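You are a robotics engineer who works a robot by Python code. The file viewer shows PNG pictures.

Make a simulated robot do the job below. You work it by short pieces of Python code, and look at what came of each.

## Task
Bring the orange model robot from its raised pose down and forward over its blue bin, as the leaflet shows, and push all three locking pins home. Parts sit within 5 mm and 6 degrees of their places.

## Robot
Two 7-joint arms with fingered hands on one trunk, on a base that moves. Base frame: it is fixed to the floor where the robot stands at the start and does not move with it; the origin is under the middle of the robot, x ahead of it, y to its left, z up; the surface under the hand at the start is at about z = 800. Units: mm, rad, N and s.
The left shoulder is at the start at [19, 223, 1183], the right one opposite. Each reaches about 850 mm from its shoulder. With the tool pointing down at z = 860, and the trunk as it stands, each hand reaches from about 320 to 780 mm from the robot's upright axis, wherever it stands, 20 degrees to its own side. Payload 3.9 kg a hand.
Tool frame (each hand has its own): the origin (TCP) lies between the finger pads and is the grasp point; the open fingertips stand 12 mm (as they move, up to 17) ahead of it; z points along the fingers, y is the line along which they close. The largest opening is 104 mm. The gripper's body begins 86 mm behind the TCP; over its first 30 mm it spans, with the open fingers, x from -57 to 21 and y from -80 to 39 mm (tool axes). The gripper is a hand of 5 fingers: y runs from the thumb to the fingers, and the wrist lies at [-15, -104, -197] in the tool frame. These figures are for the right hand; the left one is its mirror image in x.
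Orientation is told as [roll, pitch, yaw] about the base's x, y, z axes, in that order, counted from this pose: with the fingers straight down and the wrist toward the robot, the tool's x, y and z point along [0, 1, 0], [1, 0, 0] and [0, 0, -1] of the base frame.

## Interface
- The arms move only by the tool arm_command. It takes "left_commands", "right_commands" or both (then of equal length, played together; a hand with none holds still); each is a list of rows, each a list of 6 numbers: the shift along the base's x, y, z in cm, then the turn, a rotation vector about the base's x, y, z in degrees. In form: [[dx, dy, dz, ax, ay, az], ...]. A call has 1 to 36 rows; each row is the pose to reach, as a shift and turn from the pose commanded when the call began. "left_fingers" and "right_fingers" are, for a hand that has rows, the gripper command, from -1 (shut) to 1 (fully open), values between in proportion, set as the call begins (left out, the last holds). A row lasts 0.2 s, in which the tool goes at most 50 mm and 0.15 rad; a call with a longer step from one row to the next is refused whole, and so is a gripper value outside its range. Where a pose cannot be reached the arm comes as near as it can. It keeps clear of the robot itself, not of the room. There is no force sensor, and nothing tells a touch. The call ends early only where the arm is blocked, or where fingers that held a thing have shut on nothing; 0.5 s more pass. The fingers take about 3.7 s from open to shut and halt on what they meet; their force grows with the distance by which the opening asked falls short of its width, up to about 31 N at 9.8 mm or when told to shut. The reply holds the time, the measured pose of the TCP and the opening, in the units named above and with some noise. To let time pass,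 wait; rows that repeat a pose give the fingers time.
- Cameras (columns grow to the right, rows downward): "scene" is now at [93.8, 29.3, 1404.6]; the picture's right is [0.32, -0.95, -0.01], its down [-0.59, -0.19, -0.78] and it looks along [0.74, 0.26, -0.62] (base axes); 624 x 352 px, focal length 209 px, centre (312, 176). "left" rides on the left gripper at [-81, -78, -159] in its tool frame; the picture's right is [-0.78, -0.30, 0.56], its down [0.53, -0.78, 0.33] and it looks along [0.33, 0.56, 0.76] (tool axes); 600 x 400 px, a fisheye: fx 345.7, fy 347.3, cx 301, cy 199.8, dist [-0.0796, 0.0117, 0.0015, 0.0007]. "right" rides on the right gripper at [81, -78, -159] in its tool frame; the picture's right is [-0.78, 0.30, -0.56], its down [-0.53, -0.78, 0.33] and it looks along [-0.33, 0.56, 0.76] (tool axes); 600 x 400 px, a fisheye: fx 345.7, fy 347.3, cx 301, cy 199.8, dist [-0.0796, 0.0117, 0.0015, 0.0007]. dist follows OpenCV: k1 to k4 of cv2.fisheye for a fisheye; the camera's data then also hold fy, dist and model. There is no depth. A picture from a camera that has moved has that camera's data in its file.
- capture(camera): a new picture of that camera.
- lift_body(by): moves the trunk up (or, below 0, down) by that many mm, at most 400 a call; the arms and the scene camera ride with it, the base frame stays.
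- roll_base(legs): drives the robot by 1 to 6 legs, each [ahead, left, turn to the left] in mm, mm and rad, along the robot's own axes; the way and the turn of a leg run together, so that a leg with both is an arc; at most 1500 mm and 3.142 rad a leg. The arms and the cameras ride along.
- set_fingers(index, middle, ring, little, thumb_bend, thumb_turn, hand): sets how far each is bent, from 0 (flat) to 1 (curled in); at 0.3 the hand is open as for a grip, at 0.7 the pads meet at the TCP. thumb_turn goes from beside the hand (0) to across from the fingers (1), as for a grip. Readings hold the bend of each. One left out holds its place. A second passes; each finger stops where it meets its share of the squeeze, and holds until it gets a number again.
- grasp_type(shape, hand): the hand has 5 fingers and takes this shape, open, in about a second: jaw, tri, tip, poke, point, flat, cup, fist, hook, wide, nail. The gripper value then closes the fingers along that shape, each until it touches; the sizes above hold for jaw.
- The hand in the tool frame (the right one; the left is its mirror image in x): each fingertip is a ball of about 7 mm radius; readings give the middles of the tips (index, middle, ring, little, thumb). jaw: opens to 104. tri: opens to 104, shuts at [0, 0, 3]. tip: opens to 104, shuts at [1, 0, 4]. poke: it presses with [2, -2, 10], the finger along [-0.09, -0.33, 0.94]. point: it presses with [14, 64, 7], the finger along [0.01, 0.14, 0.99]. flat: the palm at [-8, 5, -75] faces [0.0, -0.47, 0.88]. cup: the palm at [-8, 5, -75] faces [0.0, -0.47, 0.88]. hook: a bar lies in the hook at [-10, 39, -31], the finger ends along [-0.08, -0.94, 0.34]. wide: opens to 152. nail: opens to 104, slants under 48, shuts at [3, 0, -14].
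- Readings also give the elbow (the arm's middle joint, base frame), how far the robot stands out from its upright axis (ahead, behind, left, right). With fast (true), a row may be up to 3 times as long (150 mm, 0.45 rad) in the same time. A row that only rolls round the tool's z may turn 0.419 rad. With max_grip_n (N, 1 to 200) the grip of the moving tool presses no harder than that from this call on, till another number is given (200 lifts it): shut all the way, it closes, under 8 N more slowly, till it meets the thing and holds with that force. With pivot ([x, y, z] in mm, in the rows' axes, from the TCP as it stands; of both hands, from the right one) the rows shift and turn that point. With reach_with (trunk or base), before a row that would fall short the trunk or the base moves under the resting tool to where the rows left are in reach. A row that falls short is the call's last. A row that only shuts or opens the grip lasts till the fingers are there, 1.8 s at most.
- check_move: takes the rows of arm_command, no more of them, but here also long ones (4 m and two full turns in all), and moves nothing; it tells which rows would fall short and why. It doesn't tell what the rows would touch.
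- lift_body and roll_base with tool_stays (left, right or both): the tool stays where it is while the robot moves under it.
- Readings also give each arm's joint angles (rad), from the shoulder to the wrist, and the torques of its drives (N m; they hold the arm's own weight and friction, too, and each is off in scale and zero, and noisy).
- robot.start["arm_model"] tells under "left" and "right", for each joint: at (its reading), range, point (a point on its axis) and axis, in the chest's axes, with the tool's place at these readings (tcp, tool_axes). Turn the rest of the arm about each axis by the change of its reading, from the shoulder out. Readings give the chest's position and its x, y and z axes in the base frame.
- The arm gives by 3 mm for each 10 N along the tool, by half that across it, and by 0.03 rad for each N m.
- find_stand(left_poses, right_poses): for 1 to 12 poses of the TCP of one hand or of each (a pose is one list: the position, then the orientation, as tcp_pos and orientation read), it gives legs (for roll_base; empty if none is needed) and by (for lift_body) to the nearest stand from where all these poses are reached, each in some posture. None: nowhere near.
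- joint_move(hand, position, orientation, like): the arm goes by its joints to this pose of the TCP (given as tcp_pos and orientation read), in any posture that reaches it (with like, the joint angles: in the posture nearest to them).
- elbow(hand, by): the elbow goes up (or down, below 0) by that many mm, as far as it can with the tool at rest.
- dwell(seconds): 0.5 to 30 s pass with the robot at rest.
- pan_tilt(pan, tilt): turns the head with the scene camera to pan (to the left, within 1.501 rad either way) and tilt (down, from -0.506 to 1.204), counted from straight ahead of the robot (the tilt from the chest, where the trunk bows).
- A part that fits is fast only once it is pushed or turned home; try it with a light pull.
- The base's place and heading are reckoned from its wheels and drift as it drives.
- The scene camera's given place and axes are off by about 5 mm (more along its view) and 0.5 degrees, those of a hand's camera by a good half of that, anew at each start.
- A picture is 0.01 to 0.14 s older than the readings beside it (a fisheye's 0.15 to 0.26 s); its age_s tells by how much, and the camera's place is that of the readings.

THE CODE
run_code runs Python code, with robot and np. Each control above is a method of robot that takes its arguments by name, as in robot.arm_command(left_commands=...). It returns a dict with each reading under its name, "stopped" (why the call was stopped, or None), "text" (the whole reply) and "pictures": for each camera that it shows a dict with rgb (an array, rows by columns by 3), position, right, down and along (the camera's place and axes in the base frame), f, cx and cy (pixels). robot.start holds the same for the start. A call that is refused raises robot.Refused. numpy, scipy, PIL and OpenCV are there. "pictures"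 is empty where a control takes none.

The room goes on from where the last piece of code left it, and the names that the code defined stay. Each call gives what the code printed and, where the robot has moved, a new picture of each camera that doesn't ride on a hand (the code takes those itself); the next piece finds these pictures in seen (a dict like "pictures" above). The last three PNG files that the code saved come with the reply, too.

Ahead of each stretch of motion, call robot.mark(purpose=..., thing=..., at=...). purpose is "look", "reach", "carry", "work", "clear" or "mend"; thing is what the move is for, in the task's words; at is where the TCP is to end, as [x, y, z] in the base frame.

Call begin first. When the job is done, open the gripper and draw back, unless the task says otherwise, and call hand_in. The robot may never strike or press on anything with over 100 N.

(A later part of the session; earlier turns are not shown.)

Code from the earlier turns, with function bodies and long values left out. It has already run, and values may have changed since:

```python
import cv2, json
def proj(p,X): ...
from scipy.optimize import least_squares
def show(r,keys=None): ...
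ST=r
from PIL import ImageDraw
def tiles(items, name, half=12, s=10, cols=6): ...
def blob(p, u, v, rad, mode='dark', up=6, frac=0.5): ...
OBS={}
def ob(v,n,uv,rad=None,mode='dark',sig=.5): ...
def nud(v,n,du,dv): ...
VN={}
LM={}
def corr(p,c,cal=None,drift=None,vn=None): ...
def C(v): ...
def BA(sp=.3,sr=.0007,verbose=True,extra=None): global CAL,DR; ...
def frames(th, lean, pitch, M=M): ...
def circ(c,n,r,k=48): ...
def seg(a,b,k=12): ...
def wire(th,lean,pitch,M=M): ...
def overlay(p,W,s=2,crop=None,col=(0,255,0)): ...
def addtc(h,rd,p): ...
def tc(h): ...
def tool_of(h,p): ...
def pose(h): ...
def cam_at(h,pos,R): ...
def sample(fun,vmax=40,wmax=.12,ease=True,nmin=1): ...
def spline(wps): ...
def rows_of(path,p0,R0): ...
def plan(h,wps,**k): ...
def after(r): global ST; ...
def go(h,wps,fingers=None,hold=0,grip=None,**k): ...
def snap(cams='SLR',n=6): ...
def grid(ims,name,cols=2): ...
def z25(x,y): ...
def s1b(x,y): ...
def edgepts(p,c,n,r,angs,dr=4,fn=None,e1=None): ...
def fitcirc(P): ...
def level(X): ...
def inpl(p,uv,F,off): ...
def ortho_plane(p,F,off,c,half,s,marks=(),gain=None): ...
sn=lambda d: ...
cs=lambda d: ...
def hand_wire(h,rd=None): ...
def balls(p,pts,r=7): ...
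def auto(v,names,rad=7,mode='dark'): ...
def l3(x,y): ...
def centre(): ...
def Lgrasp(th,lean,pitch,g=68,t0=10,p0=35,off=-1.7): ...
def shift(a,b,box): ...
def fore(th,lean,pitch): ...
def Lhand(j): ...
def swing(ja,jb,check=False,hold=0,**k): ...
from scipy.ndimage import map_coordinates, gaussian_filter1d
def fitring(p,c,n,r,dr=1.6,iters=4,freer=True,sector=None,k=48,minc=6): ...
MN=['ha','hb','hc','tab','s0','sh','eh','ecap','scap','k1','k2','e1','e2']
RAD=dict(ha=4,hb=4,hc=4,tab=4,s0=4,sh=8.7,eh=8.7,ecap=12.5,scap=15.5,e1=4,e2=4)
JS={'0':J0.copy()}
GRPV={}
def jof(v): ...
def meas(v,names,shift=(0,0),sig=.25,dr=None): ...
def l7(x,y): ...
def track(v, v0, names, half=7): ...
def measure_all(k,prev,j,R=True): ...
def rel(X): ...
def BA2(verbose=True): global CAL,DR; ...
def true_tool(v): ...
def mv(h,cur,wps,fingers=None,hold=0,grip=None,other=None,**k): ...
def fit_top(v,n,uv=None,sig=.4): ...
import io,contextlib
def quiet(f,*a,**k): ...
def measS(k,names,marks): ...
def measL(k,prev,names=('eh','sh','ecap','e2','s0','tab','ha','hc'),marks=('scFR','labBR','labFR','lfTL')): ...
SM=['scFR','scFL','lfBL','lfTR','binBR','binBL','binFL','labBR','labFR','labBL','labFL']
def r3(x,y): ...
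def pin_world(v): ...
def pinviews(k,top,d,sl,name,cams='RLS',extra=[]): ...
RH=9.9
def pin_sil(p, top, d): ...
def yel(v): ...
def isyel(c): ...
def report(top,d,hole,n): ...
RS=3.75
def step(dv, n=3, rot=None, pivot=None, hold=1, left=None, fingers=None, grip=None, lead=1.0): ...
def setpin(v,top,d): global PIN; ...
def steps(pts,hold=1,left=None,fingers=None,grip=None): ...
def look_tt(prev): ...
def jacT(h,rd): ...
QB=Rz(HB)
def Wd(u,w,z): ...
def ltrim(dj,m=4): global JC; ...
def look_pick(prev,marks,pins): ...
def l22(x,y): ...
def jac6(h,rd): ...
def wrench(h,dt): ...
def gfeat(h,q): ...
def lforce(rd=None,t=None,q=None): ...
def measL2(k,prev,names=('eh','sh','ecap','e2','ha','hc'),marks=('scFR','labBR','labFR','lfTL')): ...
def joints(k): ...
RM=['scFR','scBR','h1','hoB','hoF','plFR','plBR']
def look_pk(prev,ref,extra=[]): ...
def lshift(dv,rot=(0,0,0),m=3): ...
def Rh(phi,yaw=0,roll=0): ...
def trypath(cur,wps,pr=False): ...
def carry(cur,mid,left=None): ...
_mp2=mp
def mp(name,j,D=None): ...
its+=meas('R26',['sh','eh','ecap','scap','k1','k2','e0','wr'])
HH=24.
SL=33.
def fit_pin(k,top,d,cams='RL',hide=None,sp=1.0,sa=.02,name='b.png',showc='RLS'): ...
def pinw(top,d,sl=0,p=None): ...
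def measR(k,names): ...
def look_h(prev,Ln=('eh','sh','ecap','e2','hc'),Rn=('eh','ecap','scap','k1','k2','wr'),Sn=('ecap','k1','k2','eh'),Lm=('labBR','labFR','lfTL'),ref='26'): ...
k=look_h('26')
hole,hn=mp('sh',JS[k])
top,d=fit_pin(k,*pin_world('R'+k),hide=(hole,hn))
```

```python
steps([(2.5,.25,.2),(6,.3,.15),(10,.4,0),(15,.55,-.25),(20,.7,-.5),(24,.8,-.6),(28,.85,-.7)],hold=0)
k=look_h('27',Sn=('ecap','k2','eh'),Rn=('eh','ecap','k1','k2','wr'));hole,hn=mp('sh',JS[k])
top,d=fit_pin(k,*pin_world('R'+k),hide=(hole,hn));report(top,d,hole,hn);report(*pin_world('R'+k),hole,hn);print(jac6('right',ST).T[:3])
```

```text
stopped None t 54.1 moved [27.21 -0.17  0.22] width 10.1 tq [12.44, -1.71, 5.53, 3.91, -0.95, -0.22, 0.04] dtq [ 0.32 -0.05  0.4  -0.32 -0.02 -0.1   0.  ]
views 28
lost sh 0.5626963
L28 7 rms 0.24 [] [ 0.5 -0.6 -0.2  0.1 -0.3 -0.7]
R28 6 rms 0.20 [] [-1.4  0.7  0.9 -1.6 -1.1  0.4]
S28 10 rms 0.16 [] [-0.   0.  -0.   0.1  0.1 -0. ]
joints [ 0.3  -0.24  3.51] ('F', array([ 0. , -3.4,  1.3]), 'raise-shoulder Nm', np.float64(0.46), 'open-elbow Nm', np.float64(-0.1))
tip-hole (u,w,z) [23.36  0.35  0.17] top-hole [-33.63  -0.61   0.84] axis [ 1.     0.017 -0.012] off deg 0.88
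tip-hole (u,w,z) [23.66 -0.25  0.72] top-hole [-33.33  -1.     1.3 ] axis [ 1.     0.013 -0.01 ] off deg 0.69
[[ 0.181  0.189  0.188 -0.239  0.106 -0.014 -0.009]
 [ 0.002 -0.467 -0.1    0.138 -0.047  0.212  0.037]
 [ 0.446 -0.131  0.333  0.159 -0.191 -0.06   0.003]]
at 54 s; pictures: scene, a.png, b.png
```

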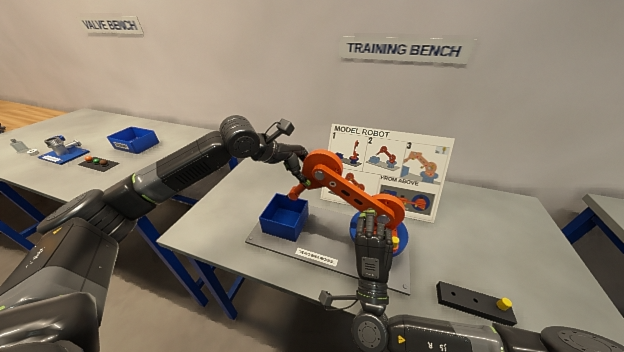

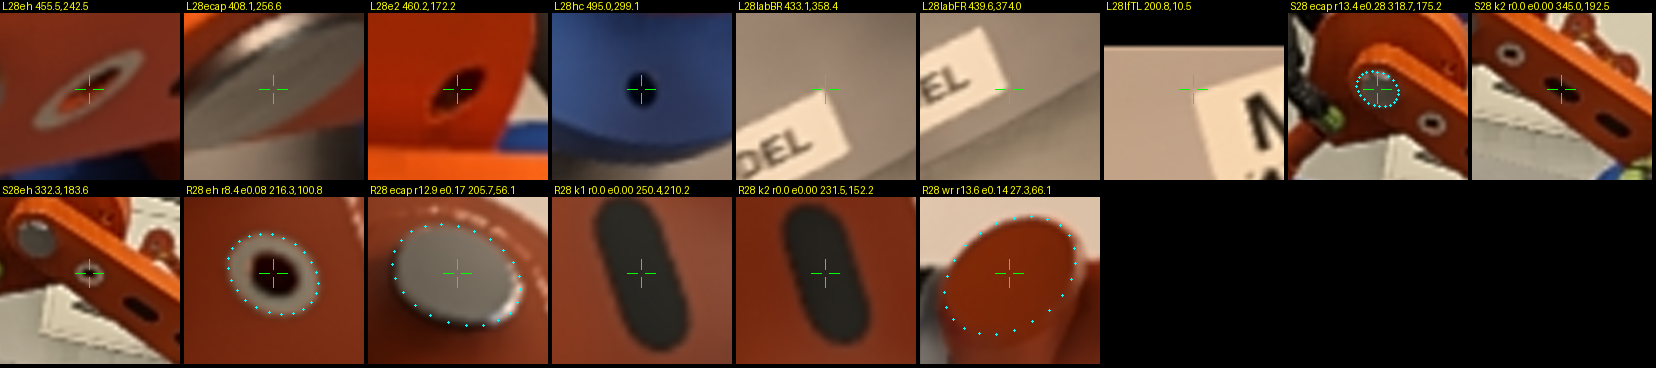

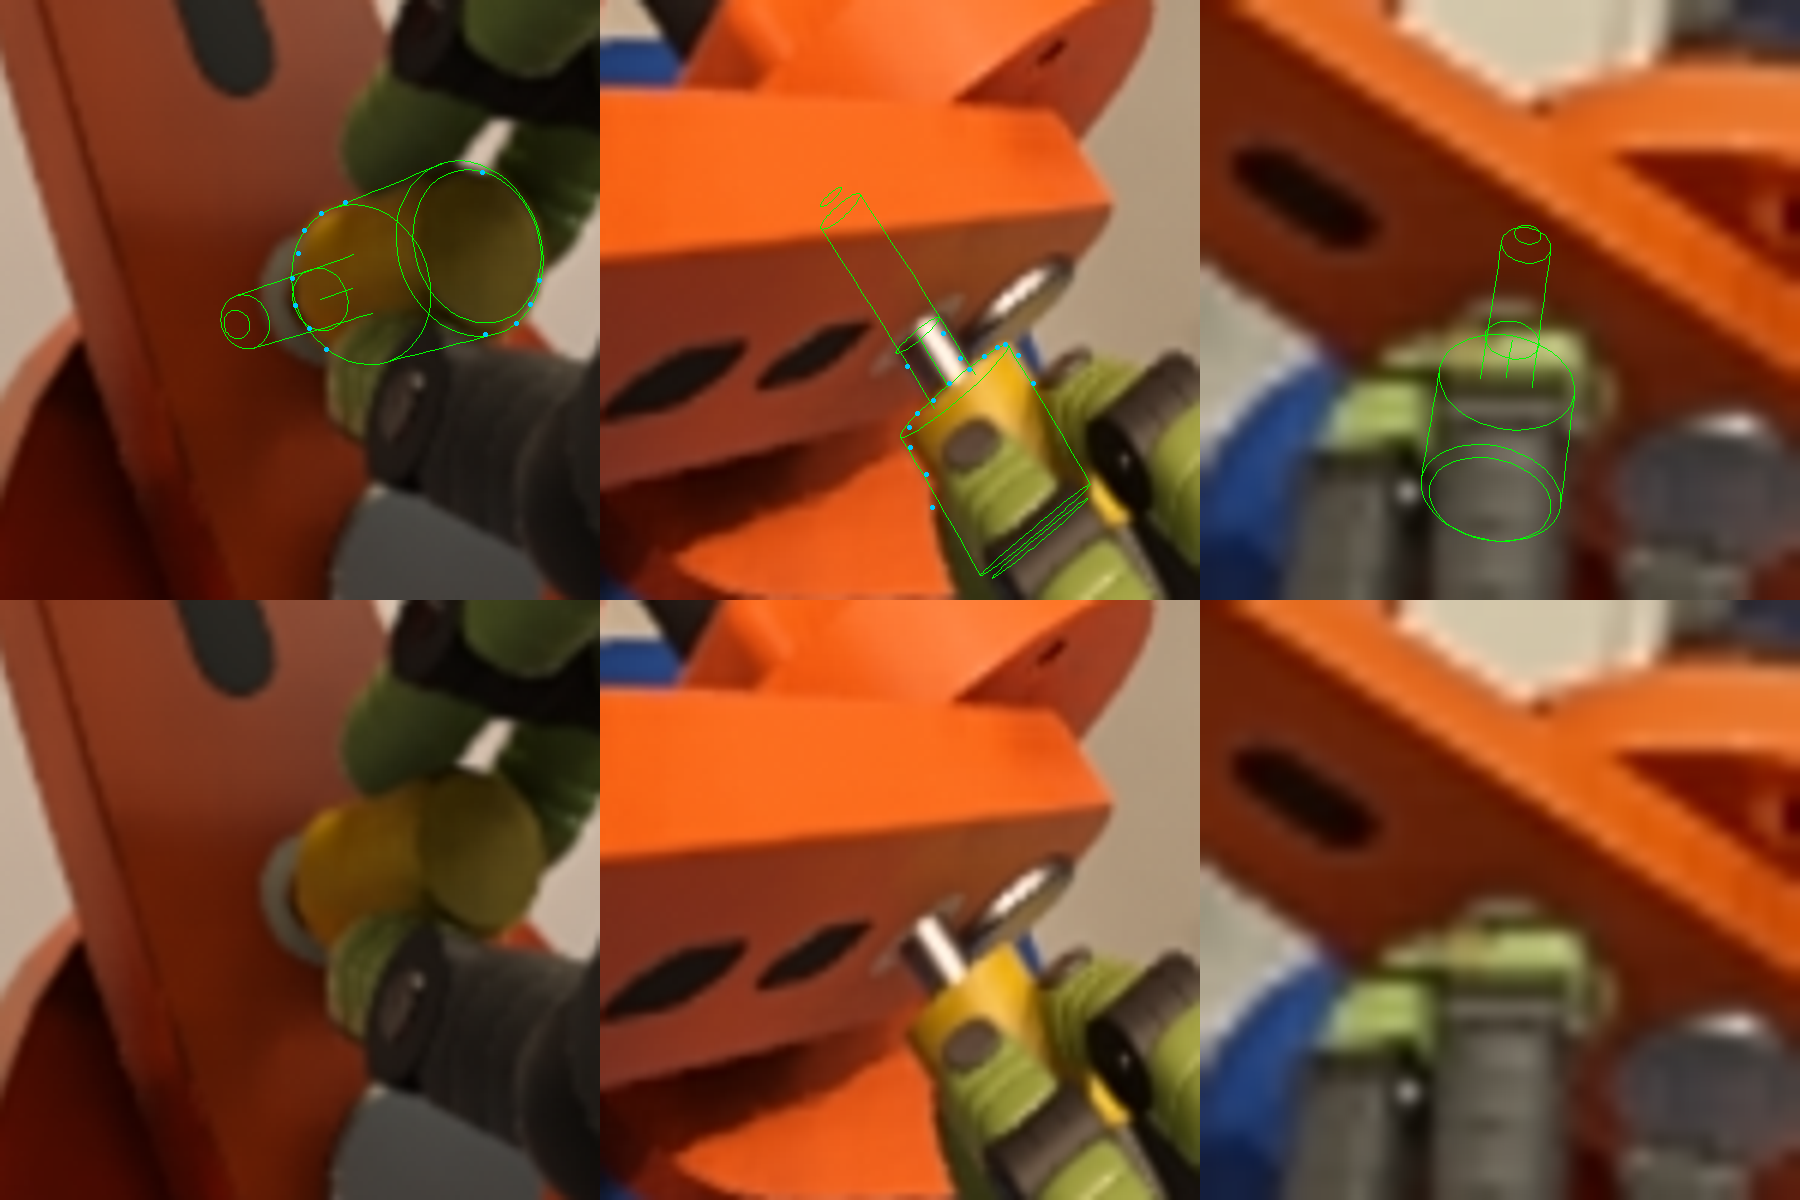

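```python
T28=np.array(ST['right_joint torques'])
steps([(4,.4,-.5),(8,.6,-.9),(11.5,.6,-.9),(14.5,.6,-.9),(17,.6,-.9)],hold=1)
print('force',wrench('right',np.array(ST['right_joint torques'])-T28))
LH=dict(Sn=('ecap','k2','eh'),Rn=('eh','ecap','k1','k2','wr'),Ln=('eh','ecap','e2','hc'))
k=look_h('28',**LH);hole,hn=mp('sh',JS[k])
top,d=fit_pin(k,hole+hn*24.3,-hn,hide=(hole,hn));report(top,d,hole,hn);report(*pin_world('R'+k),hole,hn)
```

```text
stopped None t 55.4 moved [ 8.4   2.65 -0.19] width 10.2 tq [15.32, -0.65, 8.32, 0.88, 0.33, 0.34, 0.04] dtq [ 2.88  1.06  2.79 -3.03  1.28  0.56  0.  ]
force [15.13   3.728  0.735  0.006  0.004 -0.008]
views 29
L29 7 rms 0.23 [] [ 0.3 -0.3 -0.2 -0.2 -0.7  0.3]
R29 6 rms 0.22 [] [ 0.  -0.8  0.3  0.2 -0.2 -1.3]
S29 10 rms 0.16 [] [ 0.   0.1  0.   0.2 -0.   0.1]
joints [ 0.34 -0.3   3.63] ('F', array([-2.6, -4. ,  2.6]), 'raise-shoulder Nm', np.float64(0.78), 'open-elbow Nm', np.float64(-0.07))
tip-hole (u,w,z) [33.83  0.23  0.73] top-hole [-23.16  -0.19   0.15] axis [1.    0.007 0.01 ] off deg 0.59
tip-hole (u,w,z) [34.02  1.17 -0.22] top-hole [-22.97   0.22   0.27] axis [ 1.     0.017 -0.009] off deg 0.71
at 55 s; pictures: scene, a.png, b.png
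```

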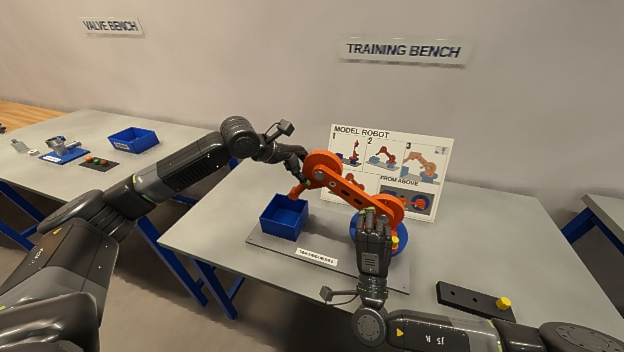

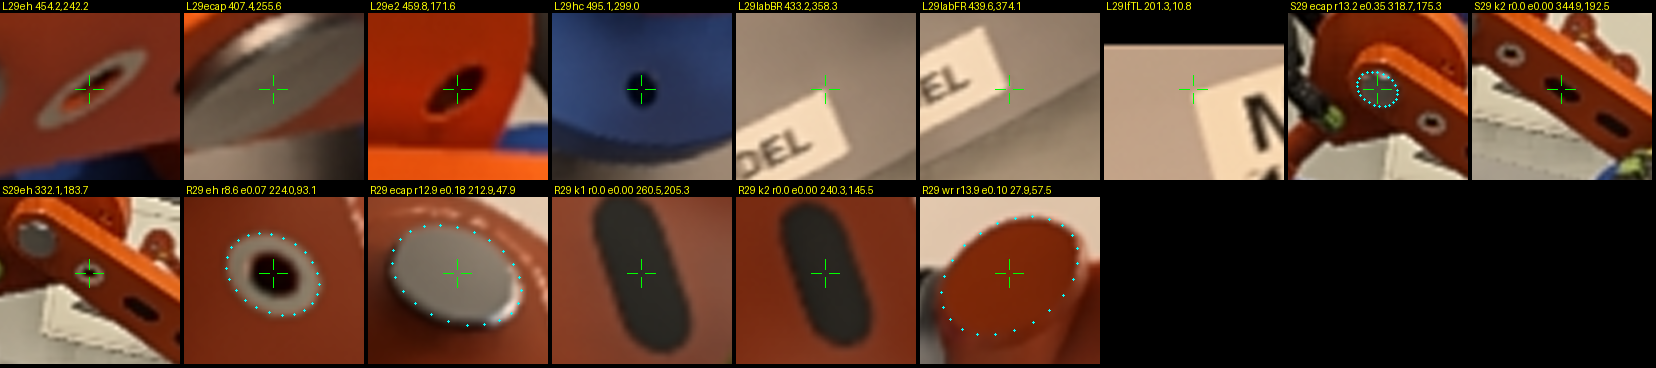

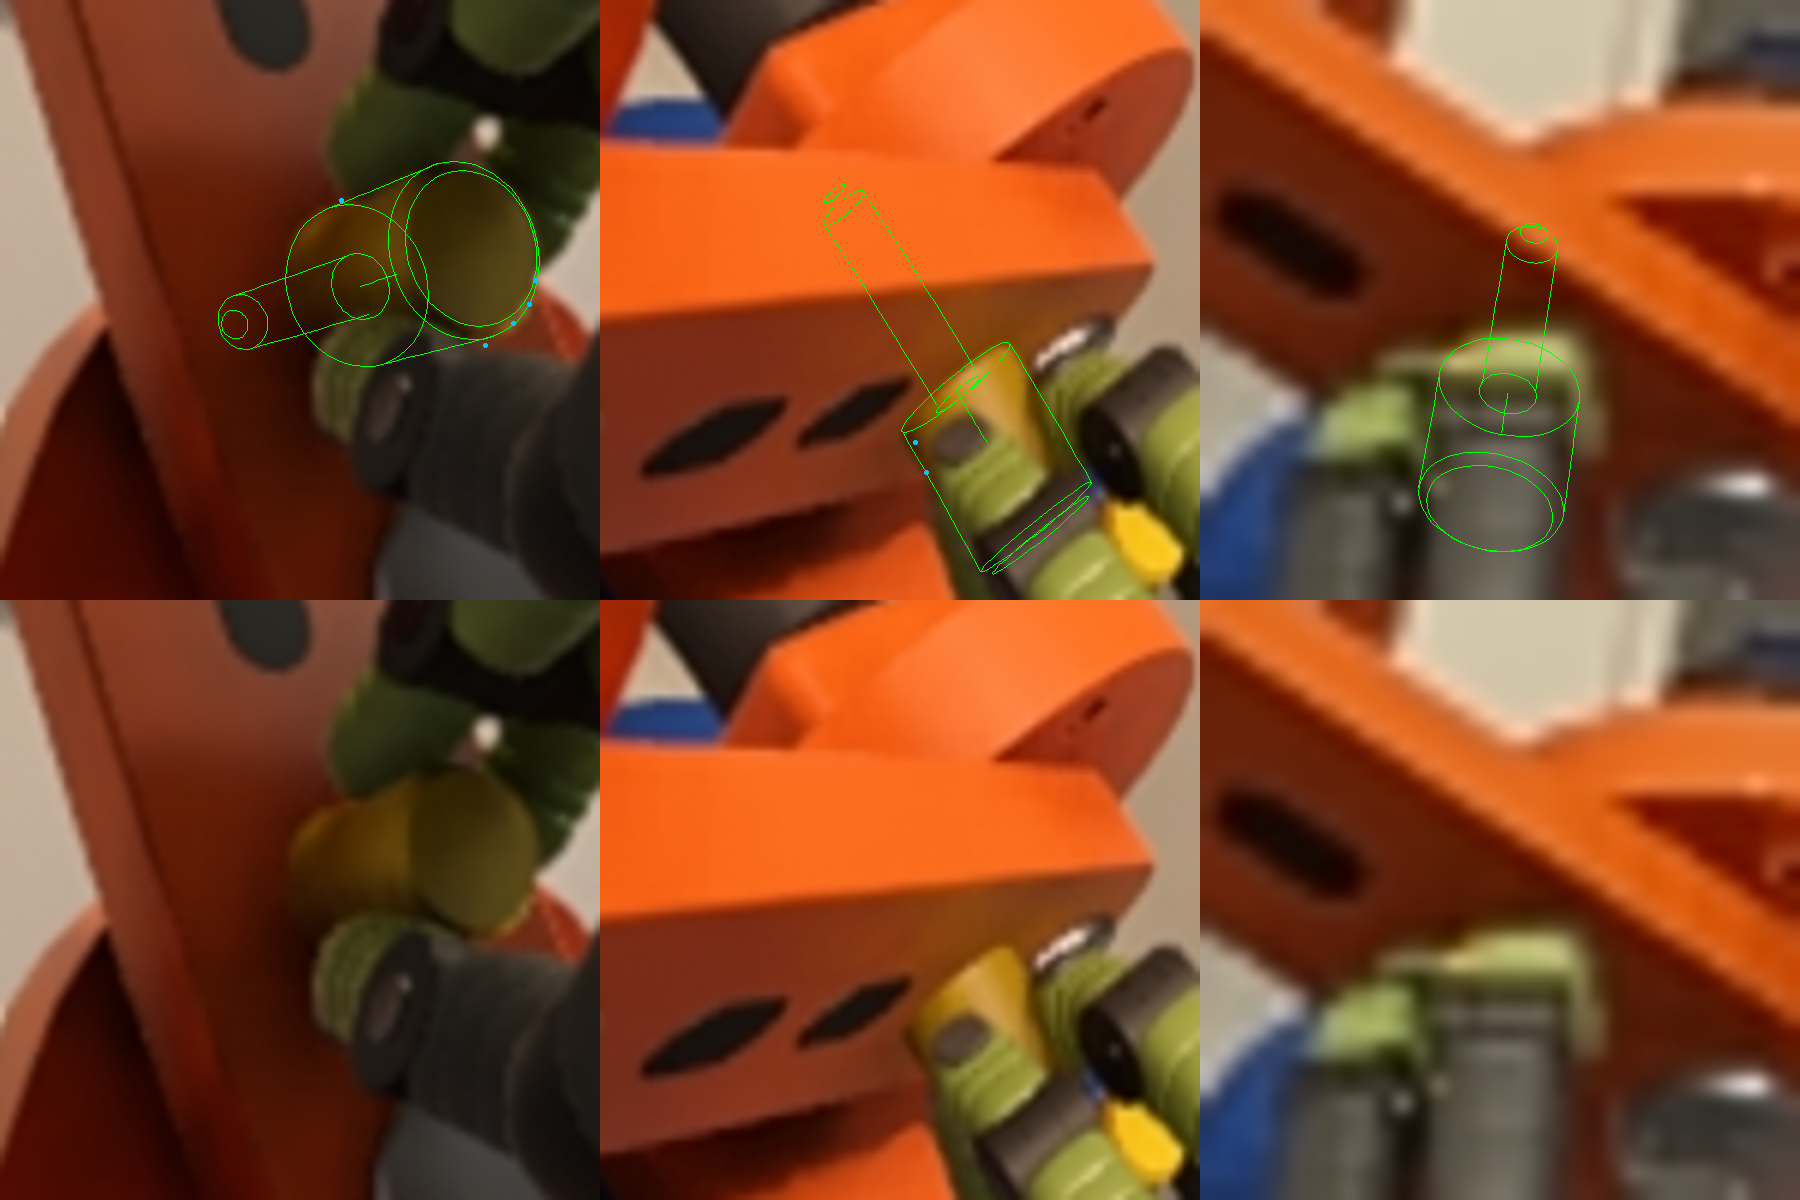

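```python
steps([(-5,0,0),(-9.3,0,0)],hold=1)
print('force',wrench('right',np.array(ST['right_joint torques'])-T28))
k=look_h('29',**LH);hole,hn=mp('sh',JS[k])
report(*pin_world('R'+k),hole,hn)
grid([overlay(C('L'+kk),[circ(hole,hn,9.9)],10,(505,208,565,268)) for kk in ('29',k)]+[overlay(C('L'+kk),[],10,(505,208,565,268)) for kk in ('29',k)],'b.png',2)
```

```text
stopped None t 56.1 moved [-0.93 -0.41 -0.38] width 9.7 tq [12.51, -2.25, 5.45, 3.72, -0.86, 0.12, 0.11] dtq [-2.81 -1.6  -2.87  2.84 -1.19 -0.22  0.07]
force [ 1.258  1.616 -0.462  0.024 -0.039  0.013]
views 30
L30 7 rms 0.23 [] [-0.7  0.2  0.4 -0.3  0.1 -0. ]
R30 6 rms 0.14 [] [ 0.5 -0.   0.5 -0.  -0.3 -0.1]
S30 10 rms 0.17 [] [-0.   0.   0.   0.1  0.2 -0. ]
joints [ 0.28 -0.25  3.85] ('F', array([-0.2, -2.6,  1.3]), 'raise-shoulder Nm', np.float64(0.41), 'open-elbow Nm', np.float64(-0.06))
tip-hole (u,w,z) [33.51  1.53 -0.08] top-hole [-23.48   0.85   0.44] axis [ 1.     0.012 -0.009] off deg 0.6
at 56 s; pictures: scene, a.png, b.png
```

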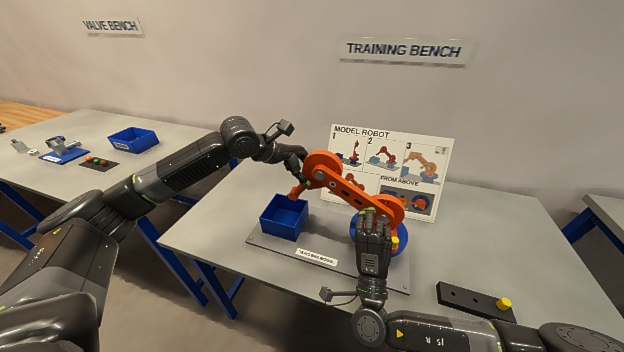

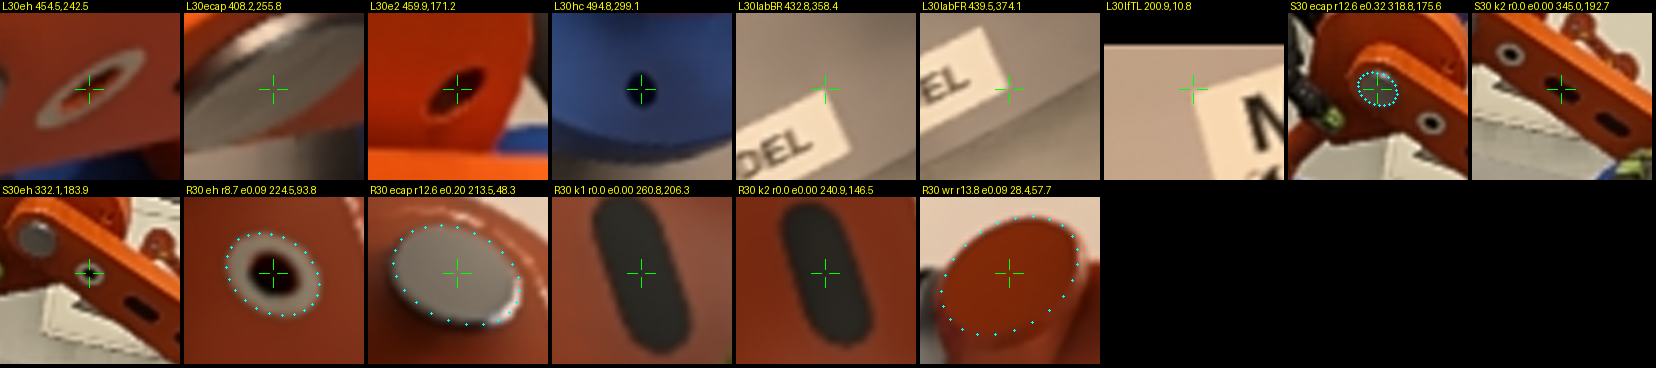

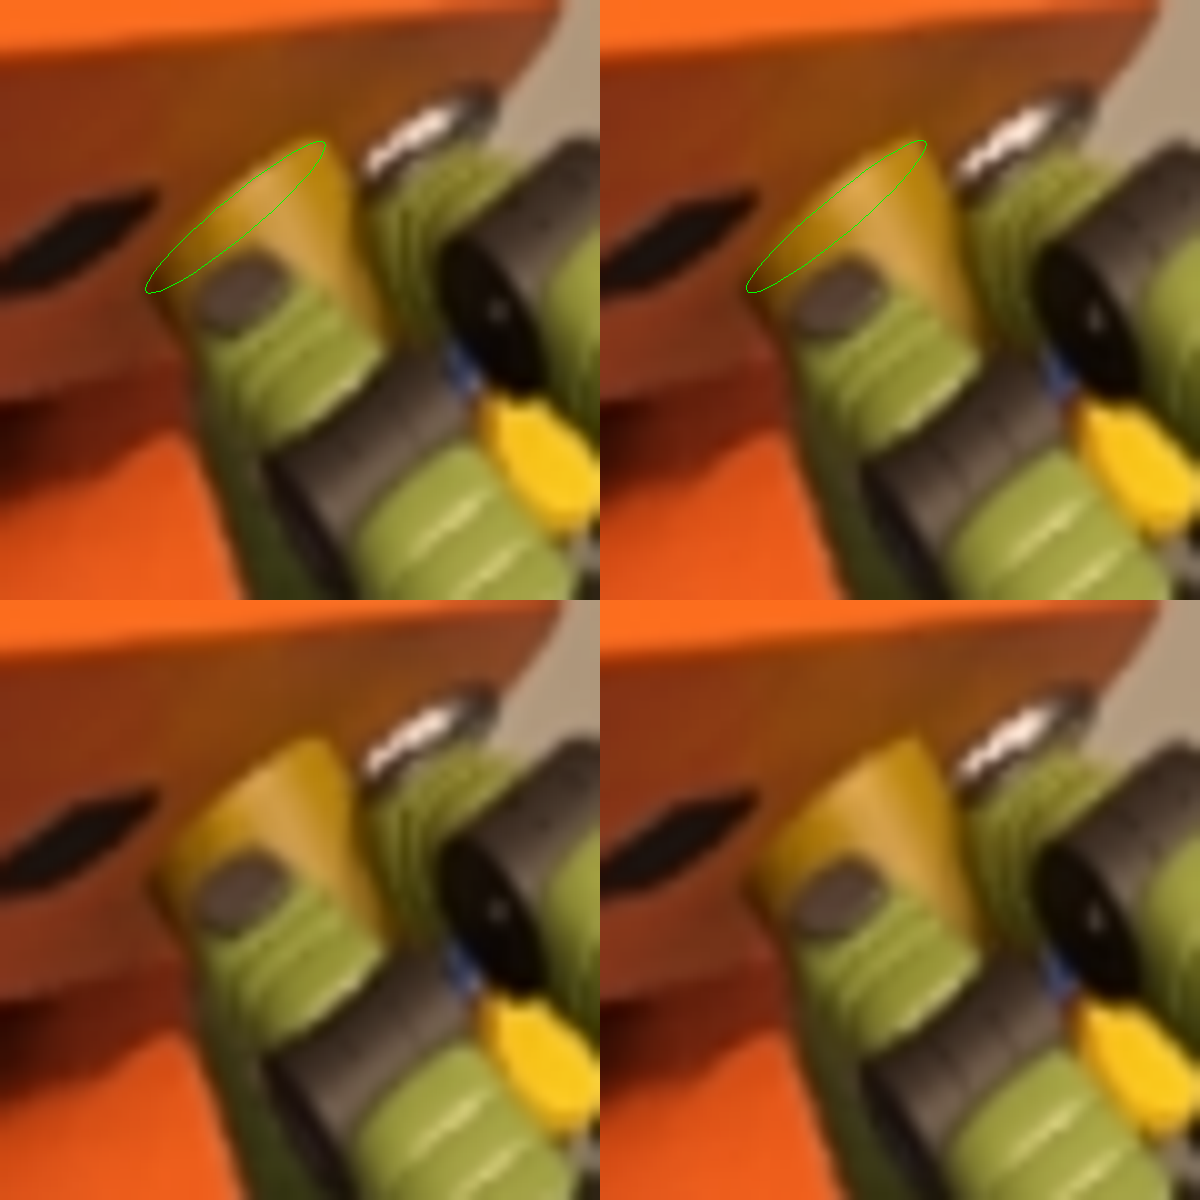

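```python
steps([(-2.7,0,0)],hold=1)
print('force',wrench('right',np.array(ST['right_joint torques'])-T28))
k=look_h('30',**LH);hole,hn=mp('sh',JS[k])
report(*pin_world('R'+k),hole,hn)
grid([overlay(C('L'+kk),[circ(hole,hn,9.9)],10,(505,208,565,268)) for kk in ('30',k)],'a.png',2)
```

```text
stopped None t 56.7 moved [-2.82  0.15 -0.  ] width 9.7 tq [11.96, -0.81, 4.97, 4.2, -0.98, -0.22, 0.09] dtq [-0.55  1.44 -0.48  0.48 -0.12 -0.34 -0.02]
force [-1.517 -1.237 -0.732 -0.04  -0.009  0.189]
views 31
L31 7 rms 0.21 [] [-0.6  0.1  0.2 -0.3  0.1 -0.2]
R31 6 rms 0.26 [] [ 0.9 -0.2  0.2  0.6  0.1 -0.4]
S31 10 rms 0.17 [] [-0.   0.1 -0.   0.1  0.1  0. ]
joints [ 0.35 -0.19  3.65] ('F', array([ 0.7, -3.6,  0.8]), 'raise-shoulder Nm', np.float64(0.36), 'open-elbow Nm', np.float64(-0.13))
tip-hole (u,w,z) [31.39  1.61 -0.46] top-hole [-25.6    0.86   0.16] axis [ 1.     0.013 -0.011] off deg 0.69
at 57 s; pictures: scene, a.png
```

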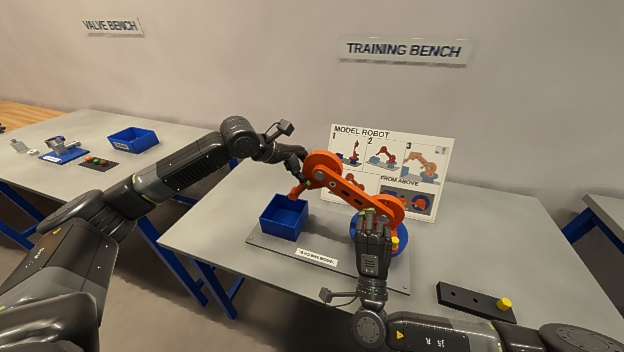

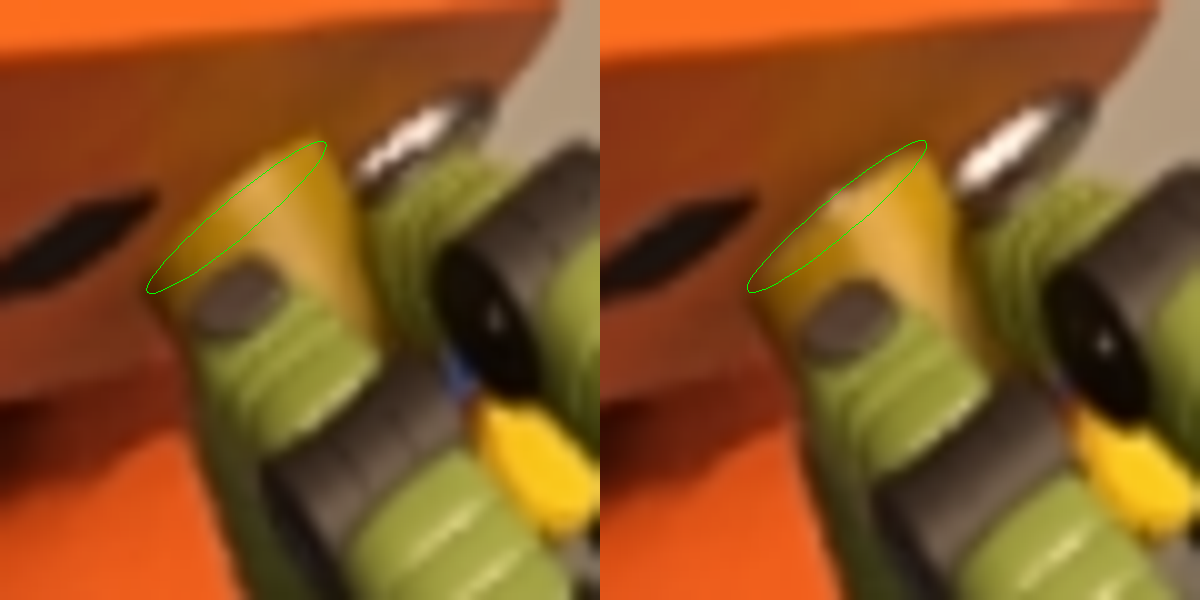

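```python
steps([(3,0,0),(5,0,0)],hold=0)
print('force',wrench('right',np.array(ST['right_joint torques'])-T28))
robot.mark(purpose='clear',thing='second locking pin',at=[round(float(x)) for x in hole+hn*70])
r=after(robot.arm_command(right_commands=[[0]*6],right_fingers=-0.3));show(r,['time','right_w','right_f'])
k=look_h('31',**LH);hole,hn=mp('sh',JS[k])
grid([overlay(C('L'+kk),[circ(hole,hn,9.9)],10,(505,208,565,268)) for kk in ('30',k)]+[overlay(C('R'+k),pinw(hole+hn*23.5,-hn),5,(230,200,350,320))],'a.png',3)
```

```text
stopped None t 57.5 moved [ 2.09 -1.55 -0.16] width 9.7 tq [12.98, -0.37, 5.99, 2.6, -0.39, -0.07, 0.07] dtq [ 1.02  0.44  1.02 -1.6   0.59  0.15 -0.02]
force [ 4.911  0.065 -1.042 -0.012 -0.092  0.158]
stopped None
time 59.1
right_width 35.5
right_fingertips [[7.6, 24.9, 4.5], [-9.3, 25.9, 3.9], [-24.9, -6.7, -54.7], [-35.1, -8.3, -62.1], [0.1, -26.2, 3.0]]
views 32
L32 7 rms 0.23 [] [-0.6 -0.2  0.1  0.2  0.2 -0.3]
R32 6 rms 0.28 [] [ 0.6  0.4 -0.4 -0.4  1.1  0.3]
S32 10 rms 0.17 [] [ 0.  0.  0.  0. -0.  0.]
joints [ 0.35 -0.31  3.62] ('F', array([ 0.5, -3.1,  0.9]), 'raise-shoulder Nm', np.float64(0.37), 'open-elbow Nm', np.float64(-0.1))
at 59 s; pictures: scene, a.png
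```

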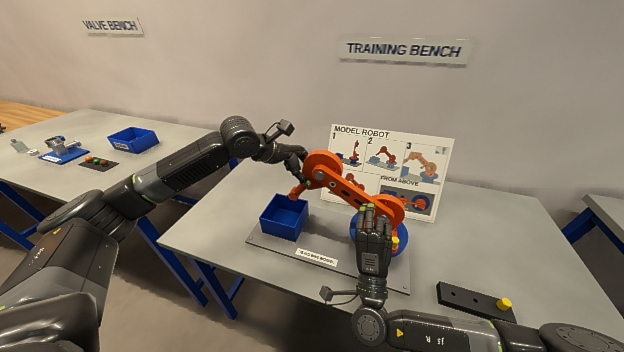

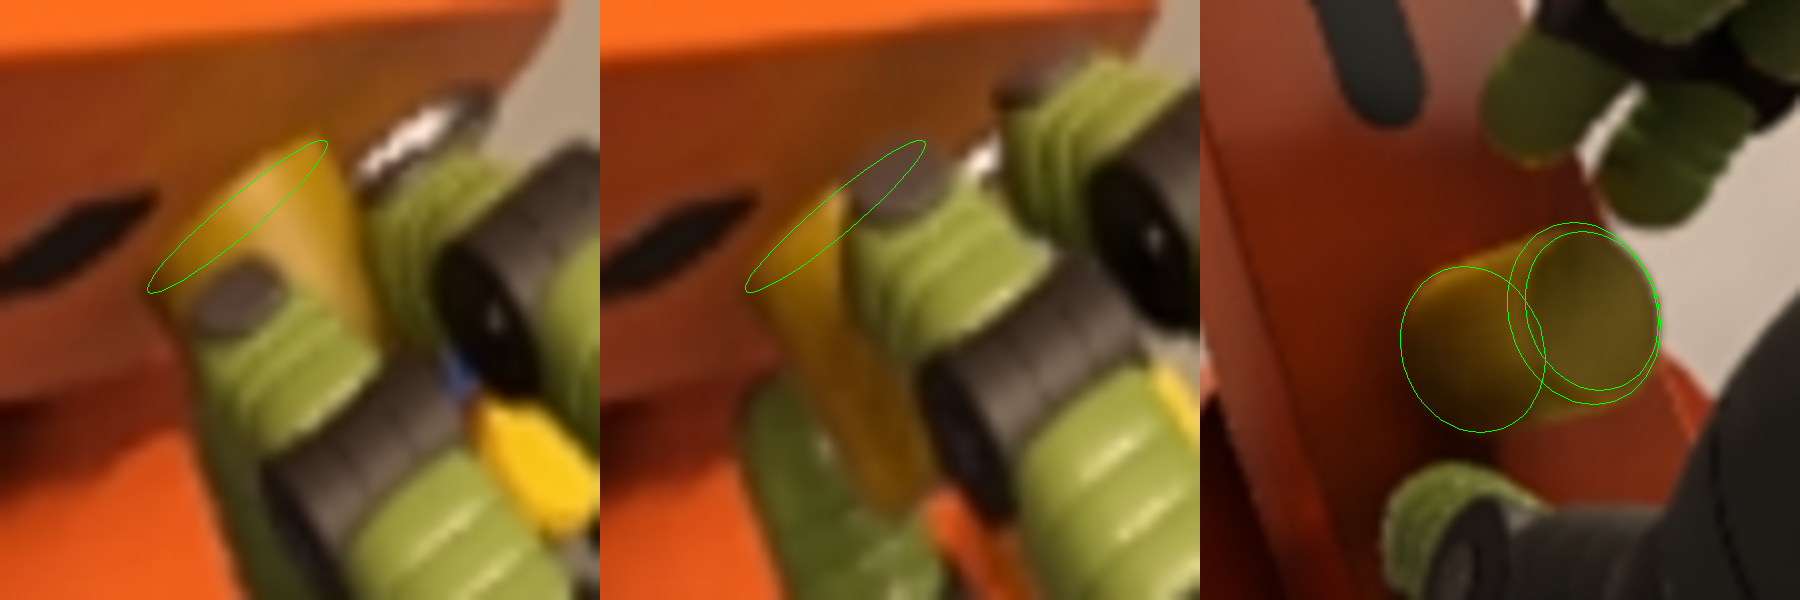

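```python
cur=true_tool('R32');c0=rel(cur[0]);pk=LM['p3']+[0,0,-6.5];print(c0,rel(pk))
wps=[(Wd(-72,c0[1]-1,c0[2]),cur[1]),(Wd(-100,-5,1000),Rh(88,4,-14)),(Wd(-104,-70,990),Rh(76,12.7,-10.5)),(Wd(-94,-160,960),Rh(50,15,-4.5)),(Wd(-84,-250,930),Rh(20,3,-1.5)),(pk+[0,0,56]+QB[:,1]*5,Rh(2,-4)),(pk+[0,0,34],Rh(0,-5))]
RP3=wps[-1][1]
path=sample(spline([cur]+wps),vmax=40,wmax=.13);t=robot.check_move(right_commands=rows_of(path,*cur))['text'].split('\n')[0];print(len(path),t);assert t.startswith('every')
print([np.round(rel(p[0])).tolist() for p in path])
robot.mark(purpose='reach',thing='third locking pin',at=[round(float(x)) for x in pk])
r=mv('right',cur,wps,other=ltrim([0,0,-3.6],12),vmax=40,wmax=.13);show(r,['right_j'])
k=snap('SLR');JS[k]=JS['32'].copy();GRPV[k]=k
its=measL2(k,'26',names=('eh','ecap','e2','ha','hc'))+measS(k,['ecap','k1','k2','ha','hc','eh'],SM+['lfBR'])
overlay(C('R'+k),pinw(LM['p3'],[0,0,-1])+[circ(LM[n],[0,0,1],4) for n in ('h1','scFR','scBR','hoB','hoF','plFR')],2.5).save('r.png')
p=C('R'+k);track('R'+k,'R22',[n for n in RM if proj(p,LM[n])[0].min()>12],10)
BA2(int(k));print(lforce())
overlay(C('L'+k),pinw(mp('sh',JS[k])[0]+hn*23.5,-hn),5,(380,130,600,330)).save('l.png')
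```

```text
[ -41.584   34.823 1001.491] [ -79.347 -309.8    855.557]
17 every row is in reach
[[-55.0, 36.0, 1001.0], [-83.0, 27.0, 1001.0], [-101.0, -8.0, 1000.0], [-105.0, -43.0, 995.0], [-104.0, -75.0, 989.0], [-101.0, -103.0, 981.0], [-98.0, -127.0, 972.0], [-95.0, -150.0, 963.0], [-93.0, -173.0, 956.0], [-90.0, -194.0, 949.0], [-88.0, -213.0, 942.0], [-86.0, -232.0, 936.0], [-84.0, -252.0, 929.0], [-82.0, -273.0, 925.0], [-80.0, -295.0, 919.0], [-79.0, -308.0, 903.0], [-79.0, -310.0, 890.0]]
rows 17 stopped None t 63.5 err [ 0.22  1.17 -2.23] [0.24 0.02 0.4 ] width 35.4
stopped None
right_joint angles [1.614, 1.328, -1.925, 2.108, 0.77, -0.935, 1.185]
right_joint torques [9.97, -0.97, 6.78, 1.32, -0.61, 0.26, 0.06]
views 33
R33 h1 [-1.7  -0.08] 0.96 | R33 hoB [-0.7  -0.16] 0.98 | R33 hoF [1.   2.46] 0.91 | 
L33 8 rms 0.15 [] [ 0.4 -0.1 -0.5  0.3  0.2  0.1]
R33 3 rms 0.80 [('hoF', [-1.4, -1.3])] [ 0.2 -0.4  0.3 -0.2 -0.3 -0.8]
S33 18 rms 0.13 [] [-0.  -0.  -0.1  0.2  0.  -0.1]
S [ 3.5  2.8  4.6  5.1  1.8 -4.4] L [ 0.6  0.4  2.  -2.9  0.3 -5.8] R [-0.4  0.4  5.9 -0.2 -3.7 -0.8] 
{'cx': 670.8, 'cy': 222.88, 'zb': 907.45, 'ht': 16.5, 'hs': 73.93, 'L': 199.73, 'rp': 40.03, 'rt': 66.99, 'fu': 27.43, 'ff': 8.01, 'fc': 30.38, 'hb': -17.06, 'k1': 79.78, 'k2': 119.7, 'wg': 139.28, 'wn': 14.77, 'wh': 0.05}
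state 32 [73.293 59.682 53.332] joint errors [ 0.35 -0.32  3.65] +- [0.15 0.11 0.38]
state 33 [73.3   59.037 50.758] joint errors [ 0.36 -0.96  1.72] +- [0.16 0.13 0.8 ]
('F', array([-0.9,  3.4,  3.9]), 'raise-shoulder Nm', np.float64(0.67), 'open-elbow Nm', np.float64(0.32))
at 64 s; pictures: scene, r.png, l.png
```

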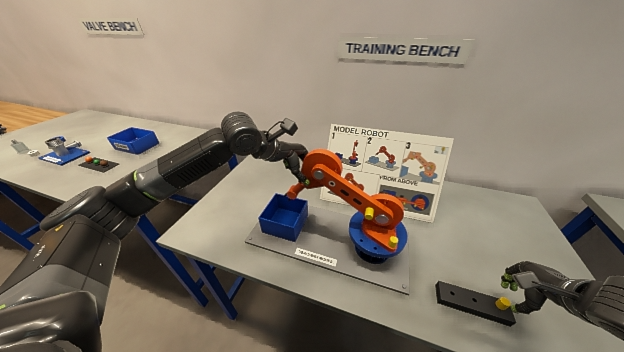

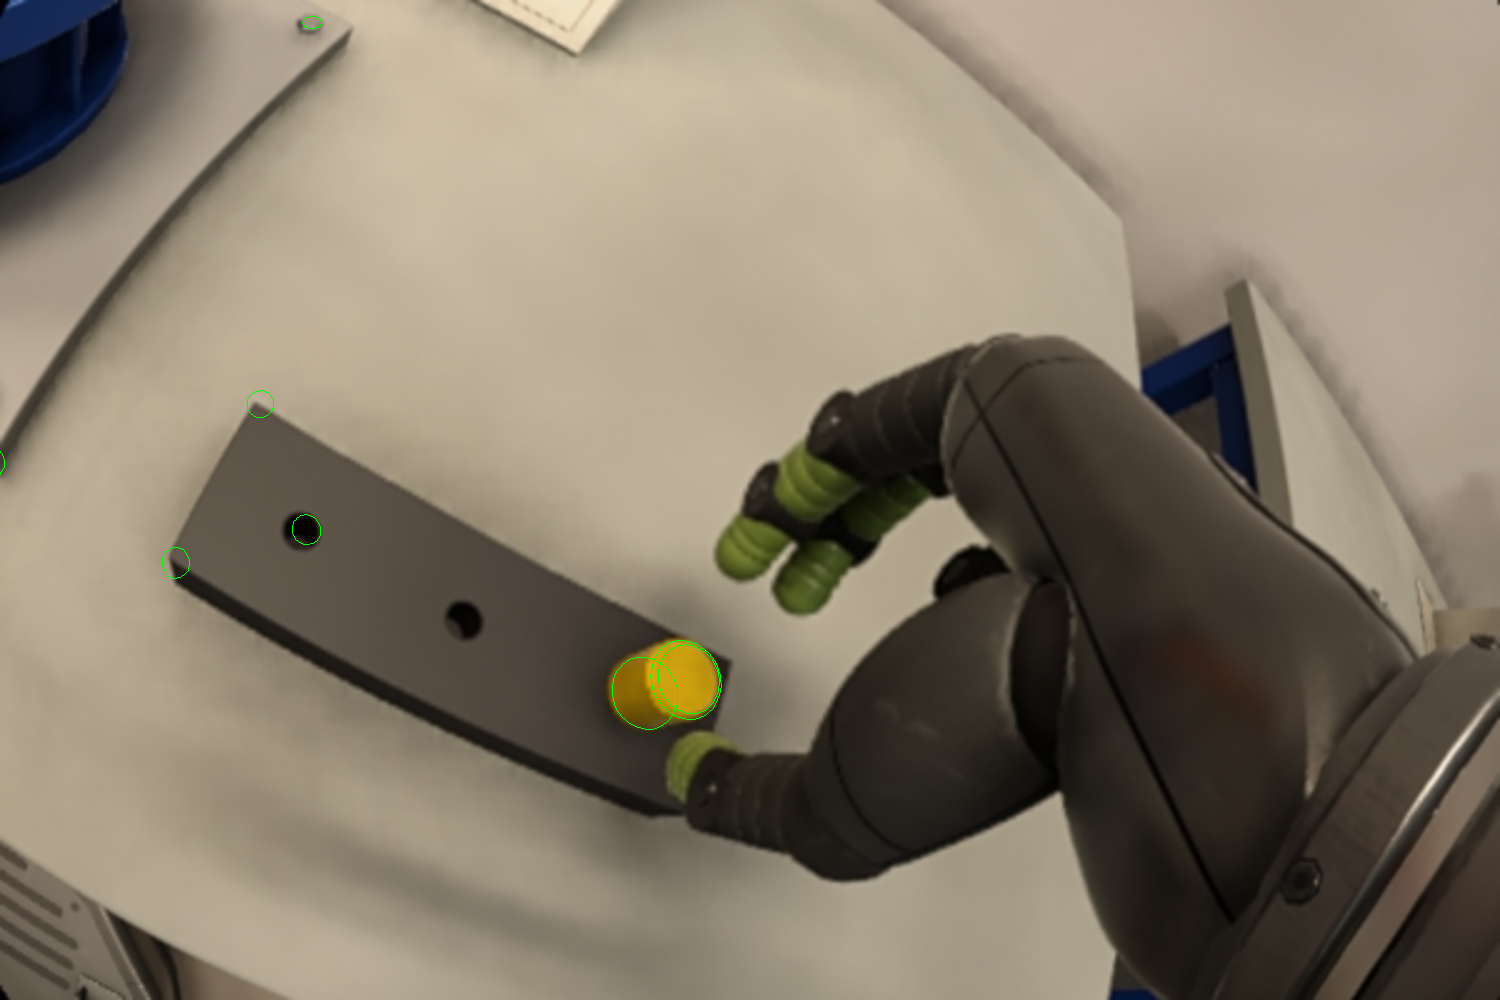

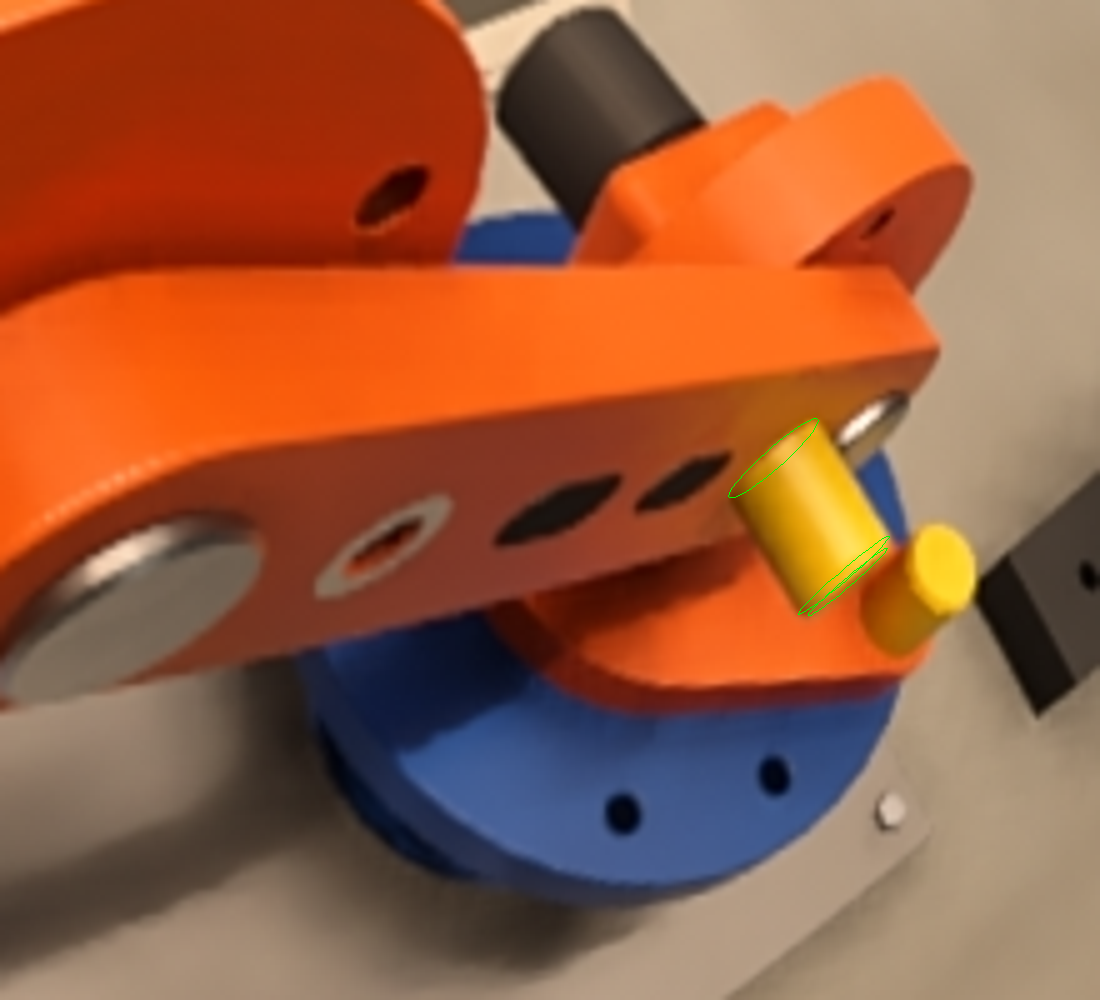

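```python
ob('R33','hoF',z25(171,556));ob('R33','scBR',z25(310,21));ob('R33','plBR',z25(352,27));ob('R33','lfBR',z25(577,55),sig=1.5);ob('R33','p3',z25(686,677.5));ob('R33','h1',z25(302,531),13)
BA2(33)
cur=true_tool('R33');pk=LM['p3']+[0,0,-6.2];print(cur[1].T@(LM['p3']-cur[0]),(pk-cur[0])@QB)
r=mv('right',cur,[(pk,RP3)],other=lshift((0,0,-1.9)),vmax=14,hold=1)
def look_pk(prev,ref,extra=[],Lref='33'):
    k=snap('SLR');JS[k]=JS[prev].copy();GRPV[k]=k
    its=measL2(k,Lref,names=('eh','ecap','e2','ha','hc'))+measS(k,['ecap','k1','k2','ha','hc','eh'],SM+['lfBR'])
    VN['R'+k]=VN['R'+ref].copy();p=C('R'+k)
    quiet(track,'R'+k,'R'+ref,[n for n in RM+extra if ('R'+ref,n) in OBS and proj(p,LM[n])[0].min()>12],10)
    quiet(BA2,int(k));print('joints',joints(k),lforce());return k
k=look_pk('33','33',['p3'])
p,R=true_tool('R'+k);print('pin in tool',R.T@(LM['p3']-p),R.T@[0,0,-1])
overlay(C('R'+k),pinw(LM['p3'],[0,0,-1]),6,(220,180,400,330)).save('r.png')
```

```text
L33 8 rms 0.15 [] [ 0.4 -0.1 -0.5  0.3  0.2  0.1]
R33 7 rms 0.72 [('hoF', [-0.0, 2.1])] [ 0.2 -0.8 -0.1 -1.3 -0.   0.2]
S33 18 rms 0.13 [] [-0.  -0.  -0.1  0.2  0.  -0.1]
S [ 3.6  2.7  4.7  4.9  1.7 -4.5] L [ 0.6  0.4  2.1 -3.   0.4 -5.8] R [-0.4  0.4  5.9 -0.3 -3.7 -0.9] 
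{'cx': 670.78, 'cy': 222.88, 'zb': 907.49, 'ht': 16.49, 'hs': 73.9, 'L': 199.68, 'rp': 40.02, 'rt': 66.98, 'fu': 27.42, 'ff': 8.0, 'fc': 30.36, 'hb': -17.06, 'k1': 79.77, 'k2': 119.68, 'wg': 139.25, 'wn': 14.76, 'wh': 0.05}
state 32 [73.29  59.683 53.331] joint errors [ 0.35 -0.32  3.65] +- [0.15 0.11 0.38]
state 33 [73.297 59.038 50.756] joint errors [ 0.36 -0.96  1.72] +- [0.16 0.13 0.8 ]
[ 0.447  0.383 25.784] [  0.408   0.467 -31.983]
rows 6 stopped None t 64.8 err [-0.82 -0.22  1.26] [-0.52  0.1  -0.06] width 35.4
views 34
joints [ 0.31 -0.92  1.74] ('F', array([-2.4,  1.9,  0.8]), 'raise-shoulder Nm', np.float64(0.09), 'open-elbow Nm', np.float64(0.12))
pin in tool [-0.99   0.804 -3.961] [ 0.008 -0.002  1.   ]
at 65 s; pictures: scene, r.png
```

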